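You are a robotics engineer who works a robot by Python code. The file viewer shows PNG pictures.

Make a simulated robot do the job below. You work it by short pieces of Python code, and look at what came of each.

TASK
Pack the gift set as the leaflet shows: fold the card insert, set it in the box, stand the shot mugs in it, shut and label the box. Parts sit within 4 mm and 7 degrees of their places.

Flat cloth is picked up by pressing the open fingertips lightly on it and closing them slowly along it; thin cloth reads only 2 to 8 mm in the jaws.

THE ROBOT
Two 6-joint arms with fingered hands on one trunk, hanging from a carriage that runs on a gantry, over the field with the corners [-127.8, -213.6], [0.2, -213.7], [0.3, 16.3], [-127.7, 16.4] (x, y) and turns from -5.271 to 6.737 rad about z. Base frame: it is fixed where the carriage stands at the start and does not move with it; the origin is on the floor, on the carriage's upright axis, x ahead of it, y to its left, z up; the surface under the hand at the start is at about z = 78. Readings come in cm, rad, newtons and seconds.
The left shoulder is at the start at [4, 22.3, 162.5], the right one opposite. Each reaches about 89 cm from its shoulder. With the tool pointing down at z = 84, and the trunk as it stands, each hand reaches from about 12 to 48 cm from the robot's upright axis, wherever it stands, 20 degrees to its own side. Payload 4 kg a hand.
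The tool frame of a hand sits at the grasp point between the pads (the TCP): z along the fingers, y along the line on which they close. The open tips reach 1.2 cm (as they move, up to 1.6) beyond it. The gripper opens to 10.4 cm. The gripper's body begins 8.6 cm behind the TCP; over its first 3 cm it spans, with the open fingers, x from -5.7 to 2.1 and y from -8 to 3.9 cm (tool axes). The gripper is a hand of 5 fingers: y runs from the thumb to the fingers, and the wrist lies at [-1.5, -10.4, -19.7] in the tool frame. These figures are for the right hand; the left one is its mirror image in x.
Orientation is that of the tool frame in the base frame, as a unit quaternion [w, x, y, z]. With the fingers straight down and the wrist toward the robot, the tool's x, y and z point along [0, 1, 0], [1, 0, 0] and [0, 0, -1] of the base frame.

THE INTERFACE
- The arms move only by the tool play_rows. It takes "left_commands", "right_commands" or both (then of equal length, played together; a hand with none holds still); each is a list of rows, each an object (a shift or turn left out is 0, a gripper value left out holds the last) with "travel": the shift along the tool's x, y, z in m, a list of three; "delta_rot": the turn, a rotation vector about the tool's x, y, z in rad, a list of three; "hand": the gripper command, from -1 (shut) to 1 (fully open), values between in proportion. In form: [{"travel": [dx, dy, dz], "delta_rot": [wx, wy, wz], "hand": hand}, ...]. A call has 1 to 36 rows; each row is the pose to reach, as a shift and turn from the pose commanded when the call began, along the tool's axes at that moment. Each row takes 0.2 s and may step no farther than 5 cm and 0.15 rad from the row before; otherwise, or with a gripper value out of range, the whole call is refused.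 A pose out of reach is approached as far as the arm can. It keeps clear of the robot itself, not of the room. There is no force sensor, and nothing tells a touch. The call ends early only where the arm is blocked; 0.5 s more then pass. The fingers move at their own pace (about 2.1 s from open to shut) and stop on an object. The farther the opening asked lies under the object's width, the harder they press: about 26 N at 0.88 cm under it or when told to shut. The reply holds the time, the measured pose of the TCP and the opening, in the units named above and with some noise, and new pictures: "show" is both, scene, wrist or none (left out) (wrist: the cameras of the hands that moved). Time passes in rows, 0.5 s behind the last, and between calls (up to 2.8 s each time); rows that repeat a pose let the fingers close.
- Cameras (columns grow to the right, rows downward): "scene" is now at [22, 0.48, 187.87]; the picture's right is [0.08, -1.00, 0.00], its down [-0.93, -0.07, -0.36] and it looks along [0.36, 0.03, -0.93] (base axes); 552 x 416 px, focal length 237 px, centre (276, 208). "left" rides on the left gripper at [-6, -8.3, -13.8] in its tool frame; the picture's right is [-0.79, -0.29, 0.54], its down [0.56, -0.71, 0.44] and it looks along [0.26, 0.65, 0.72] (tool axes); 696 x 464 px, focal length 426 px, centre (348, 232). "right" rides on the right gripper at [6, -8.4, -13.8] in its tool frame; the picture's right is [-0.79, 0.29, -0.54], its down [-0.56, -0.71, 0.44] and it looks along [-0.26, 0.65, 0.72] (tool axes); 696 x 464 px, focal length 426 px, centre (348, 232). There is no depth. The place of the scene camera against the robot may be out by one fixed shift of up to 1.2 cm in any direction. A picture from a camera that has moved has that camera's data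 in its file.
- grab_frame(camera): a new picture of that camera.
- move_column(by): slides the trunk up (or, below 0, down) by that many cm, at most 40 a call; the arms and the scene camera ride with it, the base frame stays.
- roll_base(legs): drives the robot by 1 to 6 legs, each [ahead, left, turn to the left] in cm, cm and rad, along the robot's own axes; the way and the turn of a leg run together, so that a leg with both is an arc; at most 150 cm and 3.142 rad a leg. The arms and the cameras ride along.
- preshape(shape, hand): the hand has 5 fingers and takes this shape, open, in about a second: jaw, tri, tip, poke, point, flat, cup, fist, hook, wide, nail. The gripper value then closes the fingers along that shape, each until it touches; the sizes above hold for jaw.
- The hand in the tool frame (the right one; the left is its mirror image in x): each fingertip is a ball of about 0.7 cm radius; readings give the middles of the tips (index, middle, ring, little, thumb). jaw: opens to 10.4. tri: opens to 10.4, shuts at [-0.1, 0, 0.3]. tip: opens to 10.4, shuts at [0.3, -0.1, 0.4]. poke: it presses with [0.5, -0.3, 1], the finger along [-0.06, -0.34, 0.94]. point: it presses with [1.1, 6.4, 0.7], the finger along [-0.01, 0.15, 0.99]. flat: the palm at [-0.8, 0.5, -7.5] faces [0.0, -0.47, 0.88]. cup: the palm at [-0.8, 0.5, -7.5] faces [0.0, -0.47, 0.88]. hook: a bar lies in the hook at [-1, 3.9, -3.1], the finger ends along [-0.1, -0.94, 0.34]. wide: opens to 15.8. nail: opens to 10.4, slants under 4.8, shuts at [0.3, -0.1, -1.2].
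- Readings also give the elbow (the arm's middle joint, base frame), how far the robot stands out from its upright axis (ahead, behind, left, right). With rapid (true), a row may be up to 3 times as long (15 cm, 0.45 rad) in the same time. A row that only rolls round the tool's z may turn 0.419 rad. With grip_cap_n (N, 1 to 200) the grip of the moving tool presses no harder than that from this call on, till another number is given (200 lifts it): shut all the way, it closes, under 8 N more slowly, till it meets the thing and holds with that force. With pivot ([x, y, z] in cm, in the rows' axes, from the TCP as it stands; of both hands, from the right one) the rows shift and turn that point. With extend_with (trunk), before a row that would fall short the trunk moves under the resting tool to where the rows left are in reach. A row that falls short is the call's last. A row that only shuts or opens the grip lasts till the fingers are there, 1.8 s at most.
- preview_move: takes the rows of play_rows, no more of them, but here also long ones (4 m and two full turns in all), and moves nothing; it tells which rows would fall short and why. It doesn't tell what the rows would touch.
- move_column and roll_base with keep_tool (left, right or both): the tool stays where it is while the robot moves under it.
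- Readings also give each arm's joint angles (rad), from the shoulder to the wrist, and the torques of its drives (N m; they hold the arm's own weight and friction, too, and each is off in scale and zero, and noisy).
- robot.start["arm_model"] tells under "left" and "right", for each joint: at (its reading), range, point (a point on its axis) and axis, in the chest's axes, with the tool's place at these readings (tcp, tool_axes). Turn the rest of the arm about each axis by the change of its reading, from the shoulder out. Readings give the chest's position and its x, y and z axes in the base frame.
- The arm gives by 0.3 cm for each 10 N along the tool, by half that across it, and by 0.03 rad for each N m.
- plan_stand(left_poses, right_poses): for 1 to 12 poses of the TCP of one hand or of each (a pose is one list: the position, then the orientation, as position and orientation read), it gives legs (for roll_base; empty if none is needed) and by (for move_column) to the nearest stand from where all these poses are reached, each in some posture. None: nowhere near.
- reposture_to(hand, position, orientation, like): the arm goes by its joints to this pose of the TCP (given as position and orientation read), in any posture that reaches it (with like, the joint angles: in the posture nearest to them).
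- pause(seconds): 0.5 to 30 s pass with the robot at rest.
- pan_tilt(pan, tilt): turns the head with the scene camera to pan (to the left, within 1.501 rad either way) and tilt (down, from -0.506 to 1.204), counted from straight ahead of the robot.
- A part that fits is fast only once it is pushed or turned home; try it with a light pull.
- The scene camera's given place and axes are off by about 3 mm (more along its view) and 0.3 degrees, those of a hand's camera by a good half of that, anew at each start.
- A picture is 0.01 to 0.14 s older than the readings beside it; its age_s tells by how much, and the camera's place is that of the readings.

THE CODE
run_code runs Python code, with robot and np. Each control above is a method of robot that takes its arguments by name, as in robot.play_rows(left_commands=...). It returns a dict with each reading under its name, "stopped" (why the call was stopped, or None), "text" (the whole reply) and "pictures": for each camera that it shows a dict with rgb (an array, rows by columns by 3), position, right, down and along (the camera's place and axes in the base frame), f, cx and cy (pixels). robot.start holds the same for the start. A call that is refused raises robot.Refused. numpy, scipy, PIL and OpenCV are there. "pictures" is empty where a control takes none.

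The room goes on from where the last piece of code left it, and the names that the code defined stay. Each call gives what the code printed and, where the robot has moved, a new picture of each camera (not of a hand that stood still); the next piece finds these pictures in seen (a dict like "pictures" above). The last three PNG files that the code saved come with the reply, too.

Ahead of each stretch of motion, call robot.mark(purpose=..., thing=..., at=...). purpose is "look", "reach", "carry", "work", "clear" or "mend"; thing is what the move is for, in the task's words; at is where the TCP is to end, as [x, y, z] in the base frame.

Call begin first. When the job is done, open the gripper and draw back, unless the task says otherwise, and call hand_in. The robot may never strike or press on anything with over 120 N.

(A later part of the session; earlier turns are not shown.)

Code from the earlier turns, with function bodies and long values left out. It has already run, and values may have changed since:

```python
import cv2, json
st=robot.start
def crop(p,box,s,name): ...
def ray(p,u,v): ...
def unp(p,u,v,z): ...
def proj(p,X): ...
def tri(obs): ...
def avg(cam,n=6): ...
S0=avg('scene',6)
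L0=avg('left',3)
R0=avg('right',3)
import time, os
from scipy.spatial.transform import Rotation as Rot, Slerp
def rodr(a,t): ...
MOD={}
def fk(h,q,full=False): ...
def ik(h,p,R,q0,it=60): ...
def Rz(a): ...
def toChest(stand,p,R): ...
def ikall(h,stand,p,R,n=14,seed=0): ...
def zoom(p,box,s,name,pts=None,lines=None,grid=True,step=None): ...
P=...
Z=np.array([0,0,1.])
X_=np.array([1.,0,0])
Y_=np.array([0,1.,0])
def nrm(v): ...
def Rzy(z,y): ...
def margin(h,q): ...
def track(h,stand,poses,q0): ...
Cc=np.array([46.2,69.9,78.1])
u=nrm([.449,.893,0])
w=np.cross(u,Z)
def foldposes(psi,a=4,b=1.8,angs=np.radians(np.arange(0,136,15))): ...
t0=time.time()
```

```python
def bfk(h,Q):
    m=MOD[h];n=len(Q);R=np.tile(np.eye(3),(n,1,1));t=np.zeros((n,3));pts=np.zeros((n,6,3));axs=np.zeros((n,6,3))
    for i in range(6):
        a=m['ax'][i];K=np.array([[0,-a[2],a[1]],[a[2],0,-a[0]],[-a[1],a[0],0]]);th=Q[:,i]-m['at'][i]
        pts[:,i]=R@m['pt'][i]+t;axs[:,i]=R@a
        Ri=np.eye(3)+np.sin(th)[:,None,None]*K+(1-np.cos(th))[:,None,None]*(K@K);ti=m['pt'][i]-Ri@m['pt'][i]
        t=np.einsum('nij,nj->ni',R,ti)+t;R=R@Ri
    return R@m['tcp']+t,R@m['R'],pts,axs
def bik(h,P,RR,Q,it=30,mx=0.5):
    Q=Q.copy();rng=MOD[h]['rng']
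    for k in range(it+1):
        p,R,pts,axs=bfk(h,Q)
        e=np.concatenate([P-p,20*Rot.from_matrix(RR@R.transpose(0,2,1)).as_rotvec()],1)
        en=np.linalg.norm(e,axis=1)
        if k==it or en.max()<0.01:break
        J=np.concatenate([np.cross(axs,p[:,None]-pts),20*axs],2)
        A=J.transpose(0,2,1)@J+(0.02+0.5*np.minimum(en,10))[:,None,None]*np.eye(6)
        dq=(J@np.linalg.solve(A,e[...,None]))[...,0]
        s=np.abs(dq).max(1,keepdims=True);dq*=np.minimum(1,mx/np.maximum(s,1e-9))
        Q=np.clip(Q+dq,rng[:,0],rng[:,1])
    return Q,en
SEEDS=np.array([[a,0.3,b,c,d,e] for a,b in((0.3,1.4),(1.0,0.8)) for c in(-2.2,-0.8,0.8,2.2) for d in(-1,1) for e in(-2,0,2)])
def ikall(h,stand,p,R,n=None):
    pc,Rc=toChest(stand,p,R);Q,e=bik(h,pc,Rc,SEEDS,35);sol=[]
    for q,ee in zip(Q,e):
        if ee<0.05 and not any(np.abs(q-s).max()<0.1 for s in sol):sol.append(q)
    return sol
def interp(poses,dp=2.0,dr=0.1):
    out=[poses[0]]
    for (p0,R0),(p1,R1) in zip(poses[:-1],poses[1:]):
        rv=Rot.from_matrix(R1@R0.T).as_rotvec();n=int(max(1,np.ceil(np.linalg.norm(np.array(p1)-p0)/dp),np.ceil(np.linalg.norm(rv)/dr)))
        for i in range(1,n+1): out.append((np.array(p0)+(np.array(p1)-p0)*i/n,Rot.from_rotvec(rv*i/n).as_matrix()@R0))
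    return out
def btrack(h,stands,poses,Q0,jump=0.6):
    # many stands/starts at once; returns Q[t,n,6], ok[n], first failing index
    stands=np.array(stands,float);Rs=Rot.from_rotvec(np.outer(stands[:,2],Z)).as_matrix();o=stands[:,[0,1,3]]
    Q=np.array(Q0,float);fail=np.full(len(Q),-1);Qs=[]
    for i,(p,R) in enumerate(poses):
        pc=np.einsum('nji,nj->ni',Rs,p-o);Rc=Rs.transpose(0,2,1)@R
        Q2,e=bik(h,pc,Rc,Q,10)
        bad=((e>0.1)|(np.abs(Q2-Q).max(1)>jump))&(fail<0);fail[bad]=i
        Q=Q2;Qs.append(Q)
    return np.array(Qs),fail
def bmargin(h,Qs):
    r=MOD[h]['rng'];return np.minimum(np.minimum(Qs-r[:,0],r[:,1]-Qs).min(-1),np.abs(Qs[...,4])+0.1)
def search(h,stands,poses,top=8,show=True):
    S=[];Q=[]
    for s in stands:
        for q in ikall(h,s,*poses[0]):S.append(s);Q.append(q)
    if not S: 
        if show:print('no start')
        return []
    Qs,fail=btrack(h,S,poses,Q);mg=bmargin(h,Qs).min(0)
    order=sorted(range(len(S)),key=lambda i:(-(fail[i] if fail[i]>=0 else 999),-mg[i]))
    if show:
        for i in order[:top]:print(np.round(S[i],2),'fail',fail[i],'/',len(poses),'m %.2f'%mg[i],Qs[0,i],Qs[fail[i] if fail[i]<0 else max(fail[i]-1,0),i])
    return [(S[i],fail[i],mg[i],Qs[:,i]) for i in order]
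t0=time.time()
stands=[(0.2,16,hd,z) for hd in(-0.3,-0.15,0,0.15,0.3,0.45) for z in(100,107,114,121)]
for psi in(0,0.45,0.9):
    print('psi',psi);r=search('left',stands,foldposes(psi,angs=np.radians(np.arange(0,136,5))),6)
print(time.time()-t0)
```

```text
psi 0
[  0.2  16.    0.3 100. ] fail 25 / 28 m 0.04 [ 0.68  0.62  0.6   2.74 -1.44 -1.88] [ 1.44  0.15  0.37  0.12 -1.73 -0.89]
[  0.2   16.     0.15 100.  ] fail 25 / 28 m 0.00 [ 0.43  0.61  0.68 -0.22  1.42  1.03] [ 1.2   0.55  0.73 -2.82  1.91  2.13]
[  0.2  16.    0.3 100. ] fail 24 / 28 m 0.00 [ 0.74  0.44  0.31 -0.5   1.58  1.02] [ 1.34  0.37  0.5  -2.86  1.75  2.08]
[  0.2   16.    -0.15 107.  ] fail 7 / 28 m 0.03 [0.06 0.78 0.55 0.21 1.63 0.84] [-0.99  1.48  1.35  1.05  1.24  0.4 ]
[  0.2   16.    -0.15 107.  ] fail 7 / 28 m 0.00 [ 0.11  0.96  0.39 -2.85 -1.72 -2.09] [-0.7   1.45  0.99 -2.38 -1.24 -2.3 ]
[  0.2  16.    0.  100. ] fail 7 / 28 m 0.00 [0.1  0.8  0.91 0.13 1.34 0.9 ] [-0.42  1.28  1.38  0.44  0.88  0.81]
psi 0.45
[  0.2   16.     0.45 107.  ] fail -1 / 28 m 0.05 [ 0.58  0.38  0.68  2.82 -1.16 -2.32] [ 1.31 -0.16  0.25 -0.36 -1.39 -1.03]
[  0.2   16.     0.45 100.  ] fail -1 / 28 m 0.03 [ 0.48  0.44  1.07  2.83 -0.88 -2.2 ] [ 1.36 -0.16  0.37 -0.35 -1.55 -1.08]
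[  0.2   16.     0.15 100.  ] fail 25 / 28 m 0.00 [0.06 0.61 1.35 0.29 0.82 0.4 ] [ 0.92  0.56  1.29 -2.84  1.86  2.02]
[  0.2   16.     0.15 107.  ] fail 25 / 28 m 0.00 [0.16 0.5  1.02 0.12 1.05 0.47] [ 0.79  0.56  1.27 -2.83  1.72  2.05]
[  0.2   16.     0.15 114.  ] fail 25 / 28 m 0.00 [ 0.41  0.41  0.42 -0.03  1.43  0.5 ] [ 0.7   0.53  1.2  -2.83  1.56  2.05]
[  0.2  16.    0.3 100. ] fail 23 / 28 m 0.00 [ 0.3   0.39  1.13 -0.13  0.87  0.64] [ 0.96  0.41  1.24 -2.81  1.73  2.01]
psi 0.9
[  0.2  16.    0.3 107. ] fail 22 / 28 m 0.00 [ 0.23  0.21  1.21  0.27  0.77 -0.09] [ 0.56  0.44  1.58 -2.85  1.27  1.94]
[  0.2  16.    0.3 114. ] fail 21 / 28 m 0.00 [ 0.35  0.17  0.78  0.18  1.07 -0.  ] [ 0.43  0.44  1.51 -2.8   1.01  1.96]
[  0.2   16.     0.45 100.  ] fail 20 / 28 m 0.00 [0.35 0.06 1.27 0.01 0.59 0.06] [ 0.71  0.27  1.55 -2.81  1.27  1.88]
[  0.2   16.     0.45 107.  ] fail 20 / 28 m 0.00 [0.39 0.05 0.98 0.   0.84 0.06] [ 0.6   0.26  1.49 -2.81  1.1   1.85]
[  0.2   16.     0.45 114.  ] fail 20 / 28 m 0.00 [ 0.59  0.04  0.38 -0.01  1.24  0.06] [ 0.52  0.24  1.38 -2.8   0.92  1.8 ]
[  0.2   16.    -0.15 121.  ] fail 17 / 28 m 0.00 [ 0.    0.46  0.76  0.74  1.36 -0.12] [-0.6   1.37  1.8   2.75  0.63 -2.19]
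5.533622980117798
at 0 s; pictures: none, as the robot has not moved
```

```python
def search2(h,stands,poses,top=6,sign=None):
    S=[];Q=[]
    for s in stands:
        for q in ikall(h,s,*poses[0]):
            if sign is None or q[4]*sign>0:S.append(s);Q.append(q)
    if not S: print('no start');return []
    Qs,fail=btrack(h,S,poses,Q);mg=bmargin(h,Qs).min(0)
    order=sorted(range(len(S)),key=lambda i:(-(fail[i] if fail[i]>=0 else 999),-mg[i]))
    for i in order[:top]:print(np.round(S[i],2),'fail',fail[i],'/',len(poses),'m %.2f'%mg[i],Qs[0,i],Qs[fail[i] if fail[i]<0 else max(fail[i]-1,0),i])
    return [(S[i],fail[i],mg[i],Qs[:,i]) for i in order]
stands=[(0.2,16,hd,z) for hd in(-0.3,-0.15,0,0.15,0.3,0.45) for z in(107,114,121,128)]
for psi in(-0.3,0,0.3,0.6):
    print('psi',psi);r=search2('left',stands,foldposes(psi,angs=np.radians(np.arange(25,146,5))),5,-1)
```

```text
psi -0.3
[  0.2  16.    0.  107. ] fail 21 / 25 m 0.00 [ 0.45  0.99  0.54  2.67 -1.57 -1.65] [ 1.33  0.53  0.28  0.31 -1.8  -0.77]
[  0.2  16.   -0.3 107. ] fail 4 / 25 m 0.00 [-0.32  1.24  0.47 -2.79 -1.69 -1.86] [-0.97  1.52  0.69 -2.33 -1.55 -1.96]
psi 0
[  0.2   16.     0.15 107.  ] fail 22 / 25 m 0.00 [ 0.28  0.92  1.03  2.72 -1.07 -1.76] [ 1.24  0.27  0.49  0.05 -1.77 -0.86]
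[  0.2   16.     0.15 114.  ] fail 21 / 25 m 0.02 [ 0.44  0.78  0.67  2.58 -1.29 -1.89] [ 1.1   0.29  0.57  0.16 -1.66 -0.86]
[  0.2  16.    0.3 107. ] fail 20 / 25 m 0.15 [ 0.54  0.69  0.94  2.36 -1.15 -1.64] [ 1.36  0.15  0.3   0.13 -1.59 -0.9 ]
[  0.2   16.     0.45 107.  ] fail 17 / 25 m 0.24 [ 0.79  0.47  0.7   2.12 -1.28 -1.66] [ 1.32  0.06  0.42  0.33 -1.52 -0.95]
[  0.2  16.   -0.3 114. ] fail 4 / 25 m 0.00 [-0.5   1.14  0.64 -2.59 -1.46 -2.24] [-0.99  1.42  0.88 -2.23 -1.3  -2.36]
psi 0.3
[  0.2   16.     0.15 121.  ] fail 23 / 25 m 0.09 [ 0.33  0.69  0.64  2.77 -1.13 -2.28] [ 0.95  0.18  0.55 -0.15 -1.43 -0.94]
[  0.2  16.    0.3 114. ] fail 23 / 25 m 0.08 [ 0.36  0.63  1.01  2.53 -0.9  -2.02] [ 1.29  0.02  0.11 -0.25 -1.32 -0.93]
[  0.2  16.    0.3 107. ] fail 23 / 25 m 0.00 [ 0.3   0.73  1.3   2.51 -0.71 -1.83] [ 1.21  0.02  0.49 -0.24 -1.62 -1.  ]
[  0.2   16.     0.45 107.  ] fail 21 / 25 m 0.00 [ 0.49  0.49  1.2   2.16 -0.83 -1.69] [ 1.3  -0.1   0.37 -0.15 -1.46 -1.  ]
[  0.2   16.     0.45 114.  ] fail 20 / 25 m 0.23 [ 0.57  0.43  0.85  2.27 -1.   -1.97] [ 1.15 -0.07  0.47 -0.08 -1.35 -1.01]
psi 0.6
[  0.2  16.    0.3 114. ] fail -1 / 25 m 0.05 [ 0.22  0.61  1.2   2.81 -0.6  -2.43] [ 1.   -0.06  0.57 -0.53 -1.42 -1.12]
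[  0.2   16.     0.45 107.  ] fail -1 / 25 m 0.00 [ 0.34  0.44  1.44  2.16 -0.47 -1.86] [ 1.36 -0.21  0.04 -0.56 -1.28 -1.03]
[  0.2  16.    0.3 121. ] fail 24 / 25 m 0.07 [ 0.34  0.51  0.82  2.8  -0.87 -2.56] [ 0.95 -0.04  0.47 -0.48 -1.22 -1.04]
[  0.2   16.     0.45 114.  ] fail 24 / 25 m 0.02 [ 0.39  0.4   1.13  2.43 -0.66 -2.23] [ 1.25 -0.19  0.06 -0.54 -1.13 -0.98]
[  0.2   16.     0.45 121.  ] fail 22 / 25 m 0.01 [ 0.55  0.35  0.61  2.55 -0.96 -2.52] [ 1.01 -0.15  0.39 -0.43 -1.07 -1.04]
at 0 s; pictures: none, as the robot has not moved
```

```python
stands=[(0.2,16,hd,122.5) for hd in(0.1,0.15,0.2,0.25,0.3)]
def foldposes2(psi,pull,yaw,a=4,b=1.8,angs=np.radians(np.arange(25,151,5))):
    out=[]
    for t,(p,R) in zip(angs,foldposes(psi,a,b,angs)):
        s=np.clip((t-np.radians(60))/np.radians(75),0,1.2);H=Cc+3.9*w+a*u;Q=Rz(yaw*s)
        out.append((H+Q@(p-H)+s*np.array(pull),Q@R))
    return out
for psi in(0.1,0.25,0.4):
    print('psi',psi);r=search2('left',stands,foldposes2(psi,[-2,-3,0],-0.1),4,-1)
# right hand in-air fold; card: u=+X, w=-Y, n=Z
def rfold(H,psi,angs,b=2.0):
    # H point on crease 2; leg extends along -Y when flat; folds up about -X
    P0=H+np.array([0,-b,0]);R0=Rzy(Y_*np.cos(psi)+X_*np.sin(psi),Z)
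    return [(H+rodr(-X_,t)@(P0-H),rodr(-X_,t)@R0) for t in angs]
for H in([52,8,102],[52,0,102],[58,4,102]):
  for psi in(0,0.3):
    print('right',H,psi);r=search2('right',[(0.2,16,0.2,122.5)],rfold(np.array(H,float),psi,np.radians(np.arange(0,146,5))),4)
```

```text
psi 0.1
no start
psi 0.25
[  0.2  16.    0.1 122.5] fail -1 / 26 m 0.11 [ 0.46  0.7   0.32  2.72 -1.34 -2.31] [ 0.89  0.12  0.51 -0.34 -1.54 -0.95]
psi 0.4
[  0.2   16.     0.25 122.5 ] fail -1 / 26 m 0.20 [ 0.48  0.56  0.51  2.66 -1.14 -2.39] [ 0.98 -0.05  0.32 -0.52 -1.35 -0.98]
[  0.2  16.    0.2 122.5] fail -1 / 26 m 0.11 [ 0.38  0.61  0.59  2.75 -1.1  -2.4 ] [ 0.88 -0.    0.52 -0.48 -1.44 -1.02]
[  0.2   16.     0.15 122.5 ] fail -1 / 26 m 0.01 [ 0.3   0.66  0.64  2.85 -1.08 -2.42] [ 0.81  0.05  0.66 -0.44 -1.5  -1.04]
right [52, 8, 102] 0
[  0.2  16.    0.2 122.5] fail 18 / 30 m 0.00 [ 0.28  0.29  1.21 -0.64  1.53  1.46] [ 0.71  0.36  1.64 -1.97  1.99  2.27]
[  0.2  16.    0.2 122.5] fail 16 / 30 m 0.00 [ 0.26  0.53  1.44  2.72 -1.38 -1.53] [ 0.6   0.38  2.04  1.42 -1.89 -0.51]
right [52, 8, 102] 0.3
[  0.2  16.    0.2 122.5] fail 19 / 30 m 0.00 [ 0.09  0.29  1.47 -0.57  1.21  1.27] [ 0.63  0.37  1.88 -2.12  1.91  2.18]
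[  0.2  16.    0.2 122.5] fail 17 / 30 m 0.00 [ 0.07  0.6   1.66  2.84 -1.05 -1.8 ] [ 0.52  0.28  2.25  1.11 -1.91 -0.65]
right [52, 0, 102] 0
[  0.2  16.    0.2 122.5] fail 18 / 30 m 0.00 [ 0.27  0.44  1.13 -0.5   1.64  1.46] [ 0.66  0.59  1.6  -1.76  1.93  2.2 ]
right [52, 0, 102] 0.3
[  0.2  16.    0.2 122.5] fail 21 / 30 m 0.00 [ 0.05  0.48  1.41 -0.37  1.29  1.23] [ 0.64  0.55  1.88 -2.07  1.99  2.12]
right [58, 4, 102] 0
[  0.2  16.    0.2 122.5] fail 18 / 30 m 0.00 [ 0.51  0.33  0.83 -0.64  1.71  1.43] [ 0.82  0.42  1.36 -1.98  1.96  2.08]
[  0.2  16.    0.2 122.5] fail 17 / 30 m 0.00 [ 0.48  0.53  1.08  2.68 -1.57 -1.5 ] [ 0.75  0.37  1.77  1.33 -1.99 -0.67]
right [58, 4, 102] 0.3
[  0.2  16.    0.2 122.5] fail 21 / 30 m 0.00 [ 0.28  0.35  1.19 -0.53  1.33  1.27] [ 0.77  0.36  1.67 -2.31  2.01  1.97]
[  0.2  16.    0.2 122.5] fail 18 / 30 m 0.00 [ 0.26  0.61  1.38  2.81 -1.2  -1.73] [ 0.65  0.33  2.01  1.09 -1.94 -0.8 ]
at 0 s; pictures: none, as the robot has not moved
```

```python
# card frame: origin deck centre, axes (u,w,n) with u x n = w  -> matrix columns [w,u,n] is right-handed
CL,DW,LW=21.4,12.1,3.9
def legpose(side,ang,a,psi,b=1.8):
    # side -1: leg1 (at -w), +1: leg2. returns TCP pose in card coords (w,u,n)
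    W=np.array([1.,0,0]);U=np.array([0,1.,0])
    H=side*DW/2*W+(a-CL/2)*U;P0=H+side*(LW-b)*W
    R0=Rzy(-side*W*np.cos(psi)+U*np.sin(psi),Z);Q=rodr(-side*U,ang)
    return H+Q@(P0-H),Q@R0
def cardF(pos,yaw,tilt,roll):
    return np.array(pos,float),Rz(yaw-np.pi/2)@rodr(X_,tilt)@rodr(Y_,roll)
def comp(A,B): return A[0]+A[1]@B[0],A[1]@B[1]
def inv(A): return -A[1].T@A[0],A[1].T
stand=(0.2,16,0.25,122.5)
out=[]
t0=time.time()
for pos in([52,14,104],[58,14,106]):
 for yaw in(0.0,0.3):
  for tilt in(0.5,0.8,1.1):
   for roll in(-0.3,0,0.3):
    F=cardF(pos,yaw,tilt,roll)
    ls=[q for q in ikall('left',stand,*comp(F,legpose(-1,np.pi/2,4,0.4))) if q[4]<0]
    ml=max([margin('left',q) for q in ls]+[-1])
    if ml<0.2:continue
    for psi in (0,0.3):
        ps=[comp(F,legpose(1,t,14,psi)) for t in np.radians(np.arange(20,146,6))]
        Q=[q for q in ikall('right',stand,*ps[0]) if q[4]<0]
        if not Q:continue
        Qs,fail=btrack('right',[stand]*len(Q),ps,Q);mg=bmargin('right',Qs).min(0)
        for i in range(len(Q)):
            if fail[i]<0: out.append((min(ml,mg[i]),pos,yaw,tilt,roll,psi,ml,mg[i],ls[0],Qs[0,i],Qs[-1,i]))
out.sort(key=lambda x:-x[0])
for o in out[:10]:print(np.round(o[0],2),o[1:6],np.round(o[6:8],2),*o[8:])
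print(time.time()-t0)
```

```text
2.571805715560913
at 0 s; pictures: none, as the robot has not moved
```

```python
for zc in(122.5,140):
 stand=(0.2,16,0.25,zc)
 for tilt in(0,0.4,0.8,1.2):
    F=cardF([52,14,102],0.1,tilt,0)
    print(zc,tilt,'L',[ (np.round(q,1)) for q in ikall('left',stand,*comp(F,legpose(-1,np.pi/2,4,0.4)))])
    for t in(20,80,140):
        print('    R',t,[np.round(q,1) for q in ikall('right',stand,*comp(F,legpose(1,np.radians(t),14,0.0)))])
```

```text
122.5 0 L []
    R 20 [array([ 0.4,  0.4,  1.1, -0.9,  1.6,  1.6]), array([ 0.4,  0.6,  1.4,  2.4, -1.4, -1.3])]
    R 80 [array([ 0.8,  0.4,  1.4, -1.9,  1.9,  2.1])]
    R 140 []
122.5 0.4 L []
    R 20 [array([ 0.5,  0.4,  1.1, -0.9,  1.7,  1.3]), array([ 0.4,  0.6,  1.5,  2.5, -1.5, -1.6])]
    R 80 [array([ 0.5,  0.4,  2.2,  1.3, -1.8, -0.8]), array([ 0.6,  0.6,  1.8, -1.8,  1.7,  2. ]), array([-0.6,  2.5,  2.2,  1.1,  0.4,  0.1])]
    R 140 []
122.5 0.8 L []
    R 20 [array([ 0.5,  0.5,  1.2, -0.9,  1.8,  0.9]), array([ 0.4,  0.7,  1.5,  2.5, -1.6, -2. ])]
    R 80 [array([ 0.3,  0.7,  2. , -1.8,  1.2,  1.8]), array([ 0.3,  0.5,  2.4,  1.1, -1.5, -1. ])]
    R 140 []
122.5 1.2 L []
    R 20 [array([ 0.5,  0.5,  1.3, -1. ,  1.8,  0.6]), array([ 0.4,  0.7,  1.6,  2.4, -1.6, -2.3]), array([-1.1,  2.4,  1.6,  0.8,  1.7, -0.8])]
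    R 80 [array([ 0. ,  0.9,  2.2, -1.8,  0.7,  1.6])]
    R 140 []
140 0 L []
    R 20 [array([ 0.7,  0.3,  0.2, -1.2,  2. ,  1. ]), array([ 0.6,  0.4,  0.7,  2.2, -1.8, -1.7])]
    R 80 [array([ 0.4,  0.3,  1.7,  1.1, -1.8, -1. ]), array([ 0.5,  0.4,  1.3, -2. ,  1.7,  1.8])]
    R 140 [array([ 0.6, -0.4,  1.3, -0.6, -1.9, -1.4])]
140 0.4 L []
    R 20 [array([ 0.6,  0.3,  0.4, -1.2,  2. ,  0.7]), array([ 0.5,  0.4,  0.8,  2.2, -1.9, -2.1])]
    R 80 [array([ 0.2,  0.3,  2. ,  1. , -1.6, -1.2]), array([ 0.3,  0.5,  1.6, -1.9,  1.4,  1.6])]
    R 140 [array([ 0.3, -0.2,  1.9,  2.6,  1.8,  1.6])]
140 0.8 L []
    R 20 [array([ 0.5,  0.5,  1. ,  2.2, -1.9, -2.4])]
    R 80 [array([-0. ,  0.5,  1.8, -1.8,  1. ,  1.3]), array([-0. ,  0.3,  2.2,  1. , -1.2, -1.5])]
    R 140 [array([ 0.1, -0.4,  2.1,  2.5,  1.3,  1.6])]
140 1.2 L []
    R 20 [array([ 0.4,  0.5,  1.2,  2.2, -1.9, -2.7])]
    R 80 [array([-0.2,  0.5,  1.9, -1.6,  0.6,  0.7]), array([-0.3,  0.3,  2.3,  1. , -0.8, -1.9])]
    R 140 []
at 0 s; pictures: none, as the robot has not moved
```

```python
stand0=(0,0,0,0)
out=[]
t0=time.time()
import itertools
for pos in itertools.product((52,62),(4,12),(-20,-35)):
 for yaw in(0.0,):
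  for tilt in(0,0.4,0.8):
   for roll in(-0.5,0,0.5):
    F=cardF(pos,yaw,tilt,roll)
    ls=[q for q in ikall('left',stand0,*comp(F,legpose(-1,np.pi/2,4,0.4))) if q[4]<0]
    ml=max([margin('left',q) for q in ls]+[-1])
    if ml<0.1:continue
    for psi in (0,0.3):
        ps=[comp(F,legpose(1,t,14,psi)) for t in np.radians(np.arange(20,146,6))]
        Q=[q for q in ikall('right',stand0,*ps[0])]
        if not Q:continue
        Qs,fail=btrack('right',[stand0]*len(Q),ps,Q);mg=bmargin('right',Qs).min(0)
        for i in range(len(Q)):
            if fail[i]<0: out.append((min(ml,mg[i]),pos,yaw,tilt,roll,psi,ml,mg[i],ls[0],Qs[0,i],Qs[-1,i]))
out.sort(key=lambda x:-x[0])
for o in out[:16]:print(np.round(o[0],2),o[1:6],np.round(o[6:8],2),*o[8:])
print(time.time()-t0)
```

```text
17.863664150238037
at 0 s; pictures: none, as the robot has not moved
```

```python
for pos in([52,0,-30],[60,0,-30],[52,8,-40],[60,8,-20]):
  for tilt in(0,0.4,0.8):
    F=cardF(pos,0,tilt,0)
    print(pos,tilt,'L',[ (np.round(q,1)) for q in ikall('left',stand0,*comp(F,legpose(-1,np.pi/2,4,0.4)))])
    ps=[comp(F,legpose(1,t,14,0.0)) for t in np.radians(np.arange(20,146,6))]
    r=search2('right',[stand0],ps,2)
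```

```text
[52, 0, -30] 0 L [array([ 0.3, -0. ,  2. , -2.5,  1.9,  1.8])]
[0 0 0 0] fail 14 / 21 m 0.00 [ 0.63  0.1   0.62 -1.23  1.74  1.29] [ 0.78 -0.08  1.31 -2.65  2.    1.86]
[0 0 0 0] fail 10 / 21 m 0.00 [ 0.58  0.19  1.08  2.03 -1.63 -1.45] [ 0.67 -0.09  1.59  0.95 -1.96 -0.99]
[52, 0, -30] 0.4 L [array([-0. , -0. ,  2.2, -2.5,  1.4,  1.4])]
[0 0 0 0] fail 14 / 21 m 0.00 [ 0.64  0.1   0.67 -1.26  1.83  0.96] [ 0.55 -0.11  1.75 -2.73  1.87  1.72]
[0 0 0 0] fail 12 / 21 m 0.00 [ 0.59  0.19  1.13  2.04 -1.72 -1.78] [ 0.52 -0.34  1.91  0.42 -1.98 -1.36]
[52, 0, -30] 0.8 L [array([-0.3, -0.1,  2.1, -2.3,  0.9,  0.8])]
[0 0 0 0] fail 14 / 21 m 0.00 [ 0.62  0.12  0.78 -1.31  1.9   0.64] [ 0.27 -0.15  2.06 -2.77  1.57  1.49]
[0 0 0 0] fail 11 / 21 m 0.00 [ 0.57  0.2   1.23  2.01 -1.79 -2.1 ] [ 0.29 -0.33  2.16  0.53 -1.74 -1.66]
[60, 0, -30] 0 L [array([ 0.5, -0. ,  1.7, -2.5,  1.8,  1.7])]
no start
[60, 0, -30] 0.4 L [array([ 0.2, -0. ,  1.9, -2.5,  1.4,  1.4])]
no start
[60, 0, -30] 0.8 L [array([-0. , -0.1,  1.8, -2.3,  0.9,  0.9])]
no start
[52, 8, -40] 0 L [array([ 0.1,  0.3,  1.9, -2.2,  1.5,  1.6]), array([ 0.1, -0.1,  2.1,  0.5, -1.9, -1.5])]
no start
[52, 8, -40] 0.4 L [array([-0.1,  0.3,  1.9, -2.2,  1. ,  1.3]), array([-0.2, -0.1,  2.2,  0.6, -1.4, -1.8])]
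no start
[52, 8, -40] 0.8 L [array([-0.3,  0.1,  1.7, -1.8,  0.7,  0.4]), array([-0.3, -0.1,  2.1,  0.9, -0.9, -2.3])]
[0 0 0 0] fail 13 / 21 m 0.00 [ 0.78 -0.01  0.16 -1.53  1.86  0.14] [ 0.1  -0.33  1.81 -2.77  1.23  1.22]
[0 0 0 0] fail 9 / 21 m 0.00 [ 0.66  0.02  0.79  1.77 -1.82 -2.47] [ 0.17 -0.34  1.88  0.73 -1.49 -1.91]
[60, 8, -20] 0 L [array([ 0.7,  0.2,  1.7, -2.2,  1.9,  1.9])]
[0 0 0 0] fail 15 / 21 m 0.00 [ 0.98 -0.03  0.31 -1.29  1.63  1.29] [ 1.31 -0.23  0.59 -2.8   1.8   1.88]
[0 0 0 0] fail 14 / 21 m 0.00 [ 0.9   0.03  0.86  1.88 -1.54 -1.39] [ 1.23 -0.39  0.86  0.37 -1.91 -1.05]
[60, 8, -20] 0.4 L [array([ 0.4,  0.3,  2. , -2.2,  1.5,  1.7]), array([ 0.4, -0.2,  2.3,  0.5, -1.9, -1.5])]
[0 0 0 0] fail 14 / 21 m 0.00 [ 1.   -0.03  0.34 -1.34  1.72  0.95] [ 0.94 -0.26  1.34 -2.86  1.82  1.78]
[0 0 0 0] fail 11 / 21 m 0.00 [ 0.92  0.03  0.88  1.89 -1.64 -1.73] [ 0.88 -0.38  1.54  0.5  -1.86 -1.23]
[60, 8, -20] 0.8 L [array([ 0.1,  0.3,  2. , -2.2,  1. ,  1.3]), array([ 0.1, -0.2,  2.3,  0.6, -1.4, -1.9])]
[0 0 0 0] fail 13 / 21 m 0.00 [ 0.96 -0.02  0.47 -1.4   1.79  0.65] [ 0.66 -0.3   1.73 -2.82  1.61  1.54]
[0 0 0 0] fail 9 / 21 m 0.00 [ 0.9   0.03  0.98  1.86 -1.72 -2.04] [ 0.65 -0.33  1.83  0.71 -1.69 -1.53]
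at 0 s; pictures: none, as the robot has not moved
```

```python
out=[]
t0=time.time()
for pos in itertools.product((50,58),(-14,-7),(-25,-38)):
 for yaw in(-0.3,0.0):
  for tilt in(0.4,0.8):
   for roll in(-0.4,0,0.4):
    F=cardF(pos,yaw,tilt,roll)
    ls=[q for q in ikall('left',stand0,*comp(F,legpose(-1,np.pi/2,4,0.4)))]
    ml=max([margin('left',q) for q in ls]+[-1])
    if ml<0.1:continue
    for psi in (0,0.3):
        ps=[comp(F,legpose(1,t,14,psi)) for t in np.radians(np.arange(20,141,6))]
        Q=[q for q in ikall('right',stand0,*ps[0])]
        if not Q:continue
        Qs,fail=btrack('right',[stand0]*len(Q),ps,Q);mg=bmargin('right',Qs).min(0)
        for i in range(len(Q)):
            if fail[i]<0: out.append((min(ml,mg[i]),pos,yaw,tilt,roll,psi,ml,mg[i],np.round(ls,1).tolist(),Qs[0,i],Qs[-1,i]))
out.sort(key=lambda x:-x[0])
for o in out[:16]:print(np.round(o[0],2),o[1:6],np.round(o[6:8],2),*o[8:])
print(time.time()-t0)
```

```text
22.205641508102417
at 0 s; pictures: none, as the robot has not moved
```

```python
for pos,tilt,roll in(([54,-14,-30],0.5,0),([54,-14,-30],0.5,0.5),([54,-14,-30],0.5,-0.5),([50,-22,-30],0.5,0)):
    F=cardF(pos,0,tilt,roll)
    print(pos,tilt,roll,'L',[ (np.round(q,1)) for q in ikall('left',stand0,*comp(F,legpose(-1,np.pi/2,4,0.4)))])
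    ps=[comp(F,legpose(1,t,14,0.0)) for t in np.radians(np.arange(20,146,6))]
    r=search2('right',[stand0],ps,2,-1)
    if r: print(r[0][3][::3])
```

```text
[54, -14, -30] 0.5 0 L []
no start
[54, -14, -30] 0.5 0.5 L []
no start
[54, -14, -30] 0.5 -0.5 L [array([ 0. , -0.3,  1.7, -2.1,  1.2,  0.9])]
[0 0 0 0] fail 8 / 21 m 0.00 [ 0.5   0.51  1.6   1.88 -1.56 -1.54] [ 0.52  0.11  2.06  0.81 -1.93 -1.22]
[[ 0.5   0.51  1.6   1.88 -1.56 -1.54]
 [ 0.47  0.45  1.87  1.5  -1.58 -1.29]
 [ 0.5   0.22  2.04  1.01 -1.83 -1.18]
 [ 0.56 -0.14  2.04  0.33 -2.01 -1.4 ]
 [ 0.57 -0.4   1.9  -0.34 -1.95 -1.67]
 [ 0.54 -0.4   1.73 -0.82 -1.72 -1.69]
 [ 0.51 -0.4   1.51 -1.18 -1.56 -1.52]]
[50, -22, -30] 0.5 0 L []
no start
at 0 s; pictures: none, as the robot has not moved
```

```python
SEED4={'neg':np.array([[.4,.3,1.4,c,-1.2,d] for c,d in((2,-1.5),(0,0),(-2,1.5),(0.5,-1.5))]),'pos':np.array([[.4,.3,1.4,c,1.2,d] for c,d in((2,-1.5),(0,0),(-2,1.5),(-0.5,1.5))])}
def evalpaths(h,P,R,branch,jump=0.7):
    # P[N,T,3],R[N,T,3,3] in chest frame -> best margin[N], Q[N,T,6]
    N,T=P.shape[:2];sd=SEED4[branch] if isinstance(branch,str) else np.atleast_2d(branch);K=len(sd)
    idx=np.repeat(np.arange(N),K);Q=np.tile(sd,(N,1));mg=np.full(len(idx),9.);Qs=np.zeros((len(idx),T,6));al=np.arange(len(idx))
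    for t in range(T):
        Q2,e=bik(h,P[idx[al],t],R[idx[al],t],Q,22 if t==0 else 8)
        ok=(e<0.15)&((np.abs(Q2-Q).max(1)<jump)|(t==0))
        if t==0 and isinstance(branch,str): ok&=(Q2[:,4]>0)==(branch=='pos')
        mg[al]=np.where(ok,np.minimum(mg[al],bmargin(h,Q2)),-1);Qs[al,t]=Q2;al=al[ok];Q=Q2[ok]
        if not len(al):break
    mg=mg.reshape(N,K);b=mg.argmax(1);return mg.max(1),Qs.reshape(N,K,T,6)[np.arange(N),b]
rs=np.random.RandomState(1);N=5000
par=np.column_stack([rs.uniform(42,66,N),rs.uniform(-12,12,N),rs.uniform(-50,-5,N),rs.uniform(-.5,.5,N),rs.uniform(0,1.7,N),rs.uniform(-.8,.8,N),rs.uniform(-.3,.5,N)])
t0=time.time()
Fs=[cardF(p[:3],*p[3:6]) for p in par]
lp=legpose(-1,np.pi/2,4,0.4)
LP=[comp(F,lp) for F in Fs];P=np.array([[a[0]] for a in LP]);R=np.array([[a[1]] for a in LP])
mLn,QLn=evalpaths('left',P,R,'neg');mLp,QLp=evalpaths('left',P,R,'pos')
sel=np.where(np.maximum(mLn,mLp)>0.1)[0];print(len(sel),(mLn>0.1).sum(),time.time()-t0)
RP=[[comp(Fs[i],legpose(1,t,14,par[i,6])) for t in np.radians(np.arange(20,141,10))] for i in sel]
P=np.array([[a[0] for a in b] for b in RP]);R=np.array([[a[1] for a in b] for b in RP])
for br in('neg','pos'):
    mR,QR=evalpaths('right',P,R,br)
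    for nm,mL,QL in(('Lneg',mLn,QLn),('Lpos',mLp,QLp)):
        sc=np.minimum(mR,mL[sel]);print(br,nm,(sc>0).sum())
        for j in np.argsort(-sc)[:4]:
            if sc[j]>0:print('  %.2f'%sc[j],par[sel[j]],QL[sel[j],0],QR[j,0],QR[j,-1])
print(time.time()-t0)
```

```text
2421 1090 10.413057565689087
neg Lneg 0
neg Lpos 0
pos Lneg 0
pos Lpos 0
26.45772624015808
at 0 s; pictures: none, as the robot has not moved
```

```python
def rightRel(th1,th2,psi,a=14):
    # right TCP pose in the nominal card frame (leg1 held at 90deg), for crease angles th1, th2
    Lf=legpose(-1,np.pi/2,4,0.4);Lc=legpose(-1,th1,4,0.4)
    return comp(comp(Lf,inv(Lc)),legpose(1,th2,a,psi))
seq=[(90,20),(90,32),(90,44),(88,56),(84,68),(78,80),(72,92),(66,104),(60,116),(55,128)]
RP=[[comp(Fs[i],rightRel(np.radians(a),np.radians(b),par[i,6])) for a,b in seq] for i in sel]
P=np.array([[a[0] for a in b] for b in RP]);R=np.array([[a[1] for a in b] for b in RP])
for br in('neg','pos'):
    mR,QR=evalpaths('right',P,R,br);print(br,(mR>0).sum())
    for nm,mL,QL in(('Lneg',mLn,QLn),('Lpos',mLp,QLp)):
        sc=np.minimum(mR,mL[sel]);print(br,nm,(sc>0).sum())
        for j in np.argsort(-sc)[:5]:
            if sc[j]>0:print('  %.2f'%sc[j],par[sel[j]],QL[sel[j],0],QR[j,0],QR[j,-1])
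```

```text
neg 123
neg Lneg 58
  0.20 [ 52.66  -6.16 -43.    -0.37   0.03  -0.27  -0.25] [ 0.28 -0.2   1.68  0.83 -1.77 -1.74] [ 0.42  0.29  1.15  1.87 -1.52 -1.44] [ 0.62 -0.21  1.12  0.21 -1.74 -0.93]
  0.14 [ 65.08 -10.27 -23.79  -0.34   0.1   -0.34   0.03] [ 0.75 -0.23  1.45  0.92 -1.77 -1.5 ] [ 0.71  0.36  1.35  1.7  -1.34 -1.16] [ 1.04 -0.19  0.97  0.07 -1.79 -1.07]
  0.14 [ 57.93 -11.61 -46.2   -0.36   0.75  -0.14   0.12] [ 0.19 -0.23  1.36  1.07 -1.14 -2.69] [ 0.41  0.35  0.93  2.1  -1.5  -2.6 ] [ 0.2  -0.26  1.51 -0.03 -0.79 -1.51]
  0.14 [ 54.46  -1.46 -49.89  -0.5    0.19  -0.06  -0.18] [ 0.28 -0.11  1.51  0.78 -1.63 -2.13] [ 0.53  0.18  0.58  1.99 -1.54 -2.16] [ 0.47 -0.26  1.11  0.2  -1.28 -1.  ]
  0.13 [ 65.54  -8.48 -39.41  -0.28   0.29  -0.22   0.39] [ 0.49 -0.22  1.37  0.8  -1.44 -1.95] [ 0.53  0.27  1.    2.02 -1.19 -2.16] [ 0.56 -0.27  1.22 -0.05 -1.09 -1.46]
neg Lpos 122
  0.26 [ 57.75  -8.52 -37.32  -0.31   0.18  -0.03  -0.06] [ 0.35 -0.14  1.55 -2.47  1.56  1.21] [ 0.64  0.32  0.76  2.08 -1.63 -1.88] [ 0.59 -0.14  1.34  0.37 -1.61 -1.16]
  0.20 [ 52.66  -6.16 -43.    -0.37   0.03  -0.27  -0.25] [ 0.3  -0.    1.33 -2.14  1.58  1.13] [ 0.42  0.29  1.15  1.87 -1.52 -1.44] [ 0.62 -0.21  1.12  0.21 -1.74 -0.93]
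  0.18 [ 62.07  -8.51 -19.84  -0.23   0.36   0.02  -0.09] [ 0.57 -0.2   1.75 -2.56  1.7   1.41] [ 0.87  0.34  0.92  2.09 -1.67 -1.64] [ 0.89 -0.14  1.39  0.43 -1.82 -1.13]
  0.17 [ 63.88  -9.96 -20.14  -0.16   0.15  -0.02   0.27] [ 0.72 -0.23  1.56 -2.61  1.78  1.58] [ 0.7   0.38  1.14  2.13 -1.31 -1.6 ] [ 0.84 -0.13  1.44  0.39 -1.74 -1.31]
  0.17 [ 50.46 -10.39 -34.49  -0.43   0.34   0.06  -0.12] [ 0.13 -0.23  1.87 -2.53  1.64  1.04] [ 0.25  0.48  1.36  2.33 -1.45 -1.87] [ 0.33 -0.13  1.85  0.37 -1.7  -1.06]
pos 344
pos Lneg 113
  0.19 [ 56.41  -0.74 -34.59   0.06   0.98  -0.21   0.46] [-0.15 -0.21  1.94  1.09 -0.9  -2.61] [ 0.51  0.09  0.71 -1.14  1.73  0.03] [ 0.1  -0.2   1.52 -2.23  0.51  0.38]
  0.18 [ 46.98   6.19 -43.    -0.27   0.38   0.19   0.05] [-0.2  -0.22  2.25  0.47 -1.55 -2.09] [ 0.43 -0.02  0.39 -1.16  1.79  0.4 ] [ 0.12 -0.23  1.51 -2.64  1.11  1.52]
  0.18 [ 45.03   1.24 -49.39  -0.25   0.48  -0.01   0.4 ] [-0.29 -0.14  2.01  0.81 -1.24 -2.29] [ 0.16  0.02  0.67 -0.99  1.61  0.1 ] [-0.15 -0.23  1.53 -2.61  0.58  1.05]
  0.16 [ 58.5    1.21 -33.    -0.49   0.77   0.35   0.42] [ 0.06 -0.24  2.07  0.6  -1.35 -2.37] [ 0.61 -0.02  0.3  -0.87  1.82 -0.11] [ 0.15 -0.24  1.45 -2.24  0.44  0.79]
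  0.15 [ 57.67   0.14 -11.77  -0.25   1.53   0.16   0.14] [ 0.02 -0.25  2.16  1.16 -0.9  -2.83] [ 0.74  0.13  1.16 -1.25  1.77  0.33] [ 0.35 -0.25  1.93 -2.56  0.83  0.87]
pos Lpos 344
  0.30 [ 49.97  -0.63 -30.08  -0.44   0.54   0.21  -0.25] [ 0.05  0.1   2.09 -2.28  1.46  1.07] [ 0.36  0.14  1.06 -1.14  1.7   0.94] [ 0.36 -0.04  1.73 -2.57  1.51  1.99]
  0.28 [ 54.44   0.1  -20.53  -0.39   0.75   0.36   0.02] [ 0.14  0.03  2.23 -2.47  1.41  1.11] [ 0.54  0.09  0.98 -1.03  1.71  0.71] [ 0.42 -0.08  1.82 -2.54  1.3   1.69]
  0.28 [ 46.23  -6.89 -48.23  -0.4    1.26  -0.04  -0.1 ] [ 0.03 -0.11  0.73 -1.22  1.22 -0.96] [ 0.03  0.26  1.12 -1.28  1.56 -0.04] [-0.24 -0.13  1.68 -2.52  0.29  1.02]
  0.26 [ 57.36  -6.41 -31.78  -0.44   0.88   0.23   0.31] [ 0.02 -0.13  1.71 -2.18  1.02  0.45] [ 0.47  0.15  0.69 -0.91  1.74  0.12] [ 0.14 -0.02  1.66 -2.42  0.6   1.15]
  0.26 [ 60.84   2.73 -17.2   -0.31   0.55   0.37   0.18] [ 0.52  0.03  2.06 -2.57  1.74  1.32] [ 0.74 -0.01  0.63 -0.93  1.64  0.68] [ 0.62 -0.12  1.52 -2.51  1.23  1.66]
at 0 s; pictures: none, as the robot has not moved
```

```python
ZT=78.0
def poseFromCrease(H,gam,ang,psi,b=1.8):
    f=np.array([np.cos(gam),np.sin(gam),0]);uu=np.cross(Z,f);Q=rodr(uu,ang)
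    return H+Q@(-(LW-b)*f),Q@Rzy(f*np.cos(psi)+uu*np.sin(psi),Z)
def foldpath(K,gam,psi,lam_end=135,dK=0,th_end=135):
    f=np.array([np.cos(gam),np.sin(gam),0]);K=np.array([K[0],K[1],ZT]);T=K+LW*f;r=np.radians
    ps=[poseFromCrease(Cc+3.9*w+4*u,np.arctan2(w[1],w[0]),r(25),psi),poseFromCrease(Cc+3.9*w+4*u+[0,0,9],np.arctan2(w[1],w[0]),r(50),psi)]
    ps.append(poseFromCrease(T+17*(-np.cos(r(82))*f+np.sin(r(82))*Z),gam,r(82),psi))
    cr=lambda l,k=0:K+k*f+DW*(-np.cos(r(l))*f+np.sin(r(l))*Z)
    for l,hh,k in((105,105,0),(120,120,0),(lam_end,lam_end,0),(110,110,0),(80,95,0),(50,95,dK/2),(20,110,dK),(0,th_end,dK)):
        ps.append(poseFromCrease(cr(l,k),gam,r(hh),psi))
    return ps
def dense(ps,n=2):
    out=[ps[0]]
    for a,b in zip(ps[:-1],ps[1:]):
        rv=Rot.from_matrix(b[1]@a[1].T).as_rotvec()
        for i in range(1,n+1):out.append((a[0]+(b[0]-a[0])*i/n,Rot.from_rotvec(rv*i/n).as_matrix()@a[1]))
    return out
def evalworld(h,stands,paths,br):
    P=np.array([[a[0] for a in b] for b in paths]);R=np.array([[a[1] for a in b] for b in paths]);S=np.array(stands,float)
    Rs=Rot.from_rotvec(np.outer(S[:,2],Z)).as_matrix()
    return evalpaths(h,np.einsum('nji,ntj->nti',Rs,P-S[:,None,[0,1,3]]),Rs.transpose(0,2,1)[:,None]@R,br)
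rs=np.random.RandomState(2);N=2000
par=np.column_stack([rs.uniform(53,57,N),rs.uniform(60,74,N),rs.uniform(-1.5,0,N),rs.uniform(0,.8,N),rs.uniform(0,.45,N),rs.uniform(112,132,N)])
t0=time.time()
paths=[dense(foldpath(p[:2],p[2],p[3])) for p in par];stands=[(0.2,16,p[4],p[5]) for p in par]
m,Q=evalworld('left',stands,paths,np.array([[.4,.6,.8,2.6,-1.1,-2.3]]))
print((m>0).sum(),time.time()-t0)
for j in np.argsort(-m)[:10]:print('%.2f'%m[j],par[j],Q[j,0],Q[j,4],Q[j,10],Q[j,-1])
```

```text
20 8.597683906555176
0.19 [ 53.95  65.43  -0.82   0.26   0.2  118.41] [ 0.36  0.68  0.75  2.67 -1.08 -2.16] [ 0.75  0.5   1.56  1.02 -1.63 -0.88] [ 1.18 -0.11  0.47 -0.26 -1.57 -1.11] [ 0.7   0.22  1.12 -0.03 -1.69 -1.33]
0.18 [ 53.66  71.75  -1.15   0.39   0.33 114.5 ] [ 0.35  0.59  1.05  2.54 -0.82 -2.1 ] [ 1.09  0.39  1.08  1.06 -1.78 -1.44] [ 1.   -0.17  0.95 -0.26 -1.68 -1.66] [ 0.91  0.2   0.86  0.04 -1.47 -1.87]
0.16 [ 53.83  70.14  -1.02   0.34   0.38 116.43] [ 0.49  0.5   0.84  2.42 -0.98 -2.09] [ 1.06  0.28  1.11  0.95 -1.72 -1.34] [ 1.18 -0.24  0.52 -0.29 -1.49 -1.43] [ 0.95  0.09  0.74 -0.08 -1.43 -1.7 ]
0.15 [ 55.48  71.4   -1.04   0.18   0.13 119.13] [ 0.36  0.74  0.62  2.71 -1.21 -2.14] [ 0.97  0.63  1.07  1.18 -1.75 -1.26] [ 1.11  0.05  0.61 -0.15 -1.63 -1.35] [ 0.9   0.38  0.67  0.09 -1.48 -1.58]
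0.13 [ 53.97  66.85  -0.87   0.18   0.21 116.19] [ 0.37  0.71  0.8   2.63 -1.09 -2.04] [ 0.87  0.51  1.41  1.09 -1.73 -0.93] [ 1.27 -0.08  0.36 -0.21 -1.59 -1.13] [ 0.8   0.25  1.01  0.   -1.72 -1.37]
0.13 [ 56.93  63.93  -0.98   0.32   0.29 119.15] [ 0.46  0.57  0.7   2.56 -1.06 -2.2 ] [ 0.9   0.28  1.32  0.9  -1.66 -1.17] [ 1.31 -0.24  0.16 -0.29 -1.32 -1.21] [ 0.84  0.07  0.86 -0.12 -1.48 -1.53]
0.10 [ 56.86  68.36  -1.13   0.44   0.4  115.46] [ 0.42  0.48  0.99  2.44 -0.83 -2.14] [ 1.12  0.2   1.02  0.92 -1.67 -1.48] [ 1.13 -0.3   0.62 -0.31 -1.46 -1.58] [ 0.99  0.04  0.68 -0.07 -1.33 -1.84]
0.10 [ 53.31  65.87  -1.13   0.36   0.35 116.55] [ 0.44  0.53  0.89  2.48 -0.93 -2.12] [ 0.95  0.29  1.32  1.02 -1.78 -1.29] [ 0.96 -0.3   0.93 -0.36 -1.66 -1.57] [ 0.8   0.08  1.01 -0.06 -1.54 -1.77]
0.10 [ 56.76  65.48  -1.32   0.33   0.32 112.56] [ 0.35  0.62  1.09  2.5  -0.83 -1.98] [ 1.24  0.26  0.89  1.   -1.88 -1.52] [ 1.02 -0.28  0.97 -0.3  -1.76 -1.73] [ 1.    0.09  0.77 -0.02 -1.5  -1.93]
0.09 [ 53.8   62.91  -1.23   0.34   0.29 118.2 ] [ 0.42  0.58  0.8   2.57 -1.   -2.18] [ 0.9   0.33  1.37  1.09 -1.82 -1.3 ] [ 0.85 -0.31  1.09 -0.38 -1.72 -1.64] [ 0.74  0.1   1.08 -0.03 -1.55 -1.81]
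at 0 s; pictures: none, as the robot has not moved
```

```python
rs=np.random.RandomState(3);N=4000
par=np.column_stack([rs.uniform(38,60,N),rs.uniform(-10,15,N),rs.uniform(-25,5,N),rs.uniform(-.7,.7,N),rs.uniform(-.6,1.2,N),rs.uniform(-2.2,-0.6,N)])
Fs=[cardF(p[:3],*p[3:6]) for p in par]
print(cardF([0,0,0],0,0,-np.pi/2)[1])
lp=legpose(-1,np.pi/2,4,0.3);rp=(np.array([0,0,1.]),Rzy(Z,Y_));rp0=(np.array([0,0,-6.]),Rzy(Z,Y_))
t0=time.time()
mL,QL=evalworld('left',[stand0]*N,[[comp(F,lp)] for F in Fs],'neg')
sel=np.where(mL>0.15)[0];print(len(sel))
for br in('neg','pos'):
    mR,QR=evalworld('right',[stand0]*len(sel),[[comp(Fs[i],rp0),comp(Fs[i],rp)] for i in sel],br)
    sc=np.minimum(mR,mL[sel]);print(br,(sc>0).sum())
    for j in np.argsort(-sc)[:6]:print('  %.2f'%sc[j],par[sel[j]],QL[sel[j],0],QR[j,-1])
bx=np.array([67.5,35,81.]);bd=np.array([np.cos(-.41),np.sin(-.41),0])
for hd in(0.25,0.4,0.55,0.7):
  for zc in(117,130):
    print(hd,zc,[np.round(q,1) for q in ikall('right',(0.2,16,hd,zc),bx,Rzy(-Z,bd))],[np.round(q,1) for q in ikall('left',(0.2,16,hd,zc),bx,Rzy(-Z,bd))])
```

```text
[[ 0.  1. -0.]
 [-0.  0.  1.]
 [ 1.  0.  0.]]
1787
neg 769
  0.43 [51.76 -3.62  3.77  0.22  1.05 -1.39] [ 0.52  0.03  1.85  1.98 -1.3  -2.04] [ 0.67  0.06  1.74  2.09 -1.1  -0.19]
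  0.42 [ 41.74  -3.63 -21.7    0.09   0.5   -1.42] [-0.07  0.02  1.78  2.14 -1.44 -2.11] [-0.08  0.07  2.06  1.88 -0.98 -0.1 ]
  0.42 [52.23 -4.92 -0.74  0.02  0.86 -1.21] [ 0.46  0.02  1.88  1.9  -1.34 -1.85] [ 0.51  0.08  1.81  2.1  -0.97 -0.14]
  0.42 [56.51 -5.66 -6.39 -0.23  0.78 -1.11] [ 0.65  0.03  1.44  1.97 -1.59 -1.95] [ 0.44  0.06  1.68  2.18 -0.87 -0.37]
  0.42 [55.29 -4.53 -1.32  0.05  1.08 -1.17] [ 0.58  0.03  1.69  1.91 -1.41 -2.14] [ 0.7   0.06  1.42  2.31 -1.24 -0.48]
  0.41 [ 53.55  -2.88 -15.55   0.08   0.67  -1.09] [ 0.21  0.07  1.86  1.83 -1.28 -1.94] [ 0.42  0.01  1.4   2.27 -1.21 -0.34]
pos 512
  0.37 [58.19 -5.66 -1.69  0.28  1.18 -1.52] [ 0.76 -0.02  1.24  2.04 -1.56 -2.5 ] [ 0.85 -0.03  0.92 -0.99  1.48  2.24]
  0.36 [56.75 -4.79  0.47  0.26  0.98 -1.66] [ 0.72 -0.04  1.26  2.19 -1.54 -2.33] [ 0.73 -0.    1.28 -1.19  1.21  2.56]
  0.36 [45.57 -4.53 -9.64  0.47  1.19 -1.8 ] [ 0.38 -0.03  1.55  2.14 -1.65 -2.58] [ 0.39 -0.03  1.51 -1.11  1.41  2.3 ]
  0.35 [ 42.35  -6.21 -13.97  -0.06   0.84  -1.36] [ 0.19 -0.04  1.75  2.07 -1.61 -2.14] [ 0.04 -0.05  1.75 -1.07  1.12  2.45]
  0.35 [55.67 -5.58 -3.76  0.12  1.03 -1.34] [ 0.58 -0.01  1.52  2.   -1.47 -2.25] [ 0.67 -0.05  1.14 -0.98  1.35  2.39]
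  0.35 [58.84 -5.2   3.54  0.29  0.9  -1.53] [ 0.65 -0.05  1.52  2.04 -1.31 -2.13] [ 0.86 -0.01  1.09 -1.13  1.28  2.65]
0.25 117 [array([ 1.1, -0.4,  0.6,  2.4,  1.3, -2.1])] [array([ 0.9, -0.3,  0.9,  0.1, -1.2, -0.5]), array([ 0.9, -0.1,  0.8, -2.9,  1.1,  2.5])]
0.25 130 [] []
0.4 117 [array([ 0.9, -0.3,  1. ,  2.4,  1.5, -2.2])] [array([ 1.1, -0.3,  0.3, -2.8,  0.9,  2.4])]
0.4 130 [] []
0.55 117 [array([ 0.8, -0.3,  0.9, -0.8, -1.4,  1.1]), array([ 0.8, -0.1,  1.2,  2.5,  1.6, -2.3])] []
0.55 130 [array([ 0.8, -0.2,  0.4, -0.9, -1.1,  1.5]), array([ 0.8, -0.1,  0.8,  2.5,  1.3, -2. ])] []
0.7 117 [array([ 0.7, -0.1,  1.1, -0.7, -1.5,  1.1]), array([ 0.7,  0.1,  1.4,  2.6,  1.7, -2.2])] []
0.7 130 [array([ 0.6, -0.1,  0.8, -0.7, -1.2,  1.4]), array([ 0.6,  0.1,  1.1,  2.6,  1.4, -2. ])] []
at 0 s; pictures: none, as the robot has not moved
```

```python
def q2R(q): return Rot.from_quat([q[1],q[2],q[3],q[0]]).as_matrix()
def R2q(R): x=Rot.from_matrix(R).as_quat();return [float(x[3]),float(x[0]),float(x[1]),float(x[2])]
CAM={}
for h,p in(('left',L0),('right',R0)):
    Rt=q2R(st[h+'_orientation']);CAM[h]=dict(pos=Rt.T@(p['position']-np.array(st[h+'_position'])),r=Rt.T@p['right'],d=Rt.T@p['down'],a=Rt.T@p['along'],f=p['f']);print(CAM[h])
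def camAt(h,p,R):
    c=CAM[h];return dict(position=p+R@c['pos'],right=R@c['r'],down=R@c['d'],along=R@c['a'],f=c['f'],cx=348,cy=232)
occ=np.array([(0,165),(180,112),(240,120),(360,195),(355,230),(310,260),(370,350),(440,464),(0,464)],np.float32)
def free(h,uv):
    uv=np.array(uv,float).copy()
    if h=='right':uv[0]=696-uv[0]
    return min(uv[0],696-uv[0],uv[1],464-uv[1],-cv2.pointPolygonTest(occ,(float(uv[0]),float(uv[1])),True))
print(tri([(S0,70+852/8,80+80/8),(L0,126,32.5)]))
leaf=np.array([[85.3,91.5,78],[94.5,53,78],[101,55,105],[92,93,105]]);cardP=np.array([[73.5,80.6,78],[64,61.2,78],[46.2,69.9,78],[55.8,89,78]])
rs=np.random.RandomState(0);res=[]
for i in range(6000):
    p=np.array([rs.uniform(35,55),rs.uniform(65,85),rs.uniform(90,108)]);hdg=rs.uniform(-.3,.7);pit=rs.uniform(.5,1.3);rl=rs.uniform(-.5,.5)
    R=Rz(hdg)@rodr(Y_,pit)@rodr(X_,rl)@Rzy(X_,Z);c=camAt('left',p,R)
    fl=min(free('left',x) for x in proj(c,leaf));fc=min(free('left',x) for x in proj(c,cardP))
    res.append((min(fl,fc),fl,fc,p,hdg,pit,rl,R))
res.sort(key=lambda x:-x[0]);k=0
for r in res[:150]:
    s=[q for q in ikall('left',(0.2,16,0.25,117),r[3],r[7]) if q[4]<0]
    if s: print(np.round(r[:3]),r[3],np.round(r[4:7],2),s);k+=1
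    if k>10:break
print(fk('right',np.array([0.1,0.35,1.9,1.9,-0.9,-0.2])))
```

```text
{'pos': array([ -5.99,  -8.29, -13.76]), 'r': array([-0.79, -0.29,  0.54]), 'd': array([ 0.56, -0.71,  0.44]), 'a': array([0.26, 0.65, 0.72]), 'f': 425.7}
{'pos': array([  6.03,  -8.27, -13.9 ]), 'r': array([-0.79,  0.29, -0.54]), 'd': array([-0.56, -0.71,  0.43]), 'a': array([-0.26,  0.65,  0.72]), 'f': 425.7}
(array([109.89,  54.47, 104.36]), [array([-0.2, -0. ]), array([ 0.6, -0.3])])
[-14. -14. -13.] [37.54 65.26 96.36] [0.52 0.78 0.32] [array([-0.4 ,  0.96,  2.29, -0.39, -0.69,  1.05]), array([-0.62,  1.42,  2.24, -0.69, -0.8 ,  1.74])]
[-15.  28. -15.] [35.2  82.46 91.92] [-0.17  0.63 -0.35] [array([-0.68,  1.63,  1.3 , -2.12, -0.8 , -2.24])]
[-17.  -6. -17.] [38.31 72.45 90.19] [0.27 0.57 0.23] [array([-0.48,  1.28,  1.68, -1.9 , -0.51,  2.94])]
[-19. -19.  11.] [35.76 67.57 91.  ] [0.61 0.61 0.35] [array([-0.51,  0.91,  2.03, -1.14, -0.55,  1.69])]
[-21.   4. -21.] [42.49 79.98 94.28] [-0.13  0.86 -0.2 ] [array([-0.15,  1.38,  1.75,  1.97, -0.14, -0.5 ])]
[-21. -21. -13.] [43.44 76.78 90.27] [0.15 0.69 0.09] [array([-0.15,  0.91,  1.77,  0.55, -0.02,  0.27])]
[-28. -17. -28.] [41.76 78.11 98.15] [-0.27  0.96 -0.29] [array([-0.48,  1.92,  1.49, -2.55, -0.41, -1.76]), array([-0.19,  1.65,  1.75,  2.46, -0.2 , -0.71])]
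[-28. -28.   1.] [41.52 75.22 90.43] [0.43 0.67 0.42] [array([-0.27,  1.2 ,  1.64, -1.95, -0.18,  2.82])]
[-29. -29.  -0.] [39.23 82.57 99.44] [-0.22  1.2  -0.03] [array([ 0.23,  1.34,  1.59,  1.82, -0.89, -0.54])]
[-30. -30. -10.] [43.95 79.21 96.31] [-0.12  1.05 -0.04] [array([-0.71,  2.12,  1.34, -2.26, -0.53, -2.01]), array([ 0.15,  1.18,  1.73,  1.49, -0.64, -0.28])]
[-30. -30. -23.] [45.36 71.75 90.43] [0.51 0.7  0.41] [array([-0.06,  0.6 ,  1.91,  0.01, -0.38,  0.28])]
(array([ 49.67, -11.01, -23.88]), array([[-0.55,  0.84, -0.02],
       [ 0.11,  0.09,  0.99],
       [ 0.83,  0.54, -0.14]]))
at 0 s; pictures: none, as the robot has not moved
```

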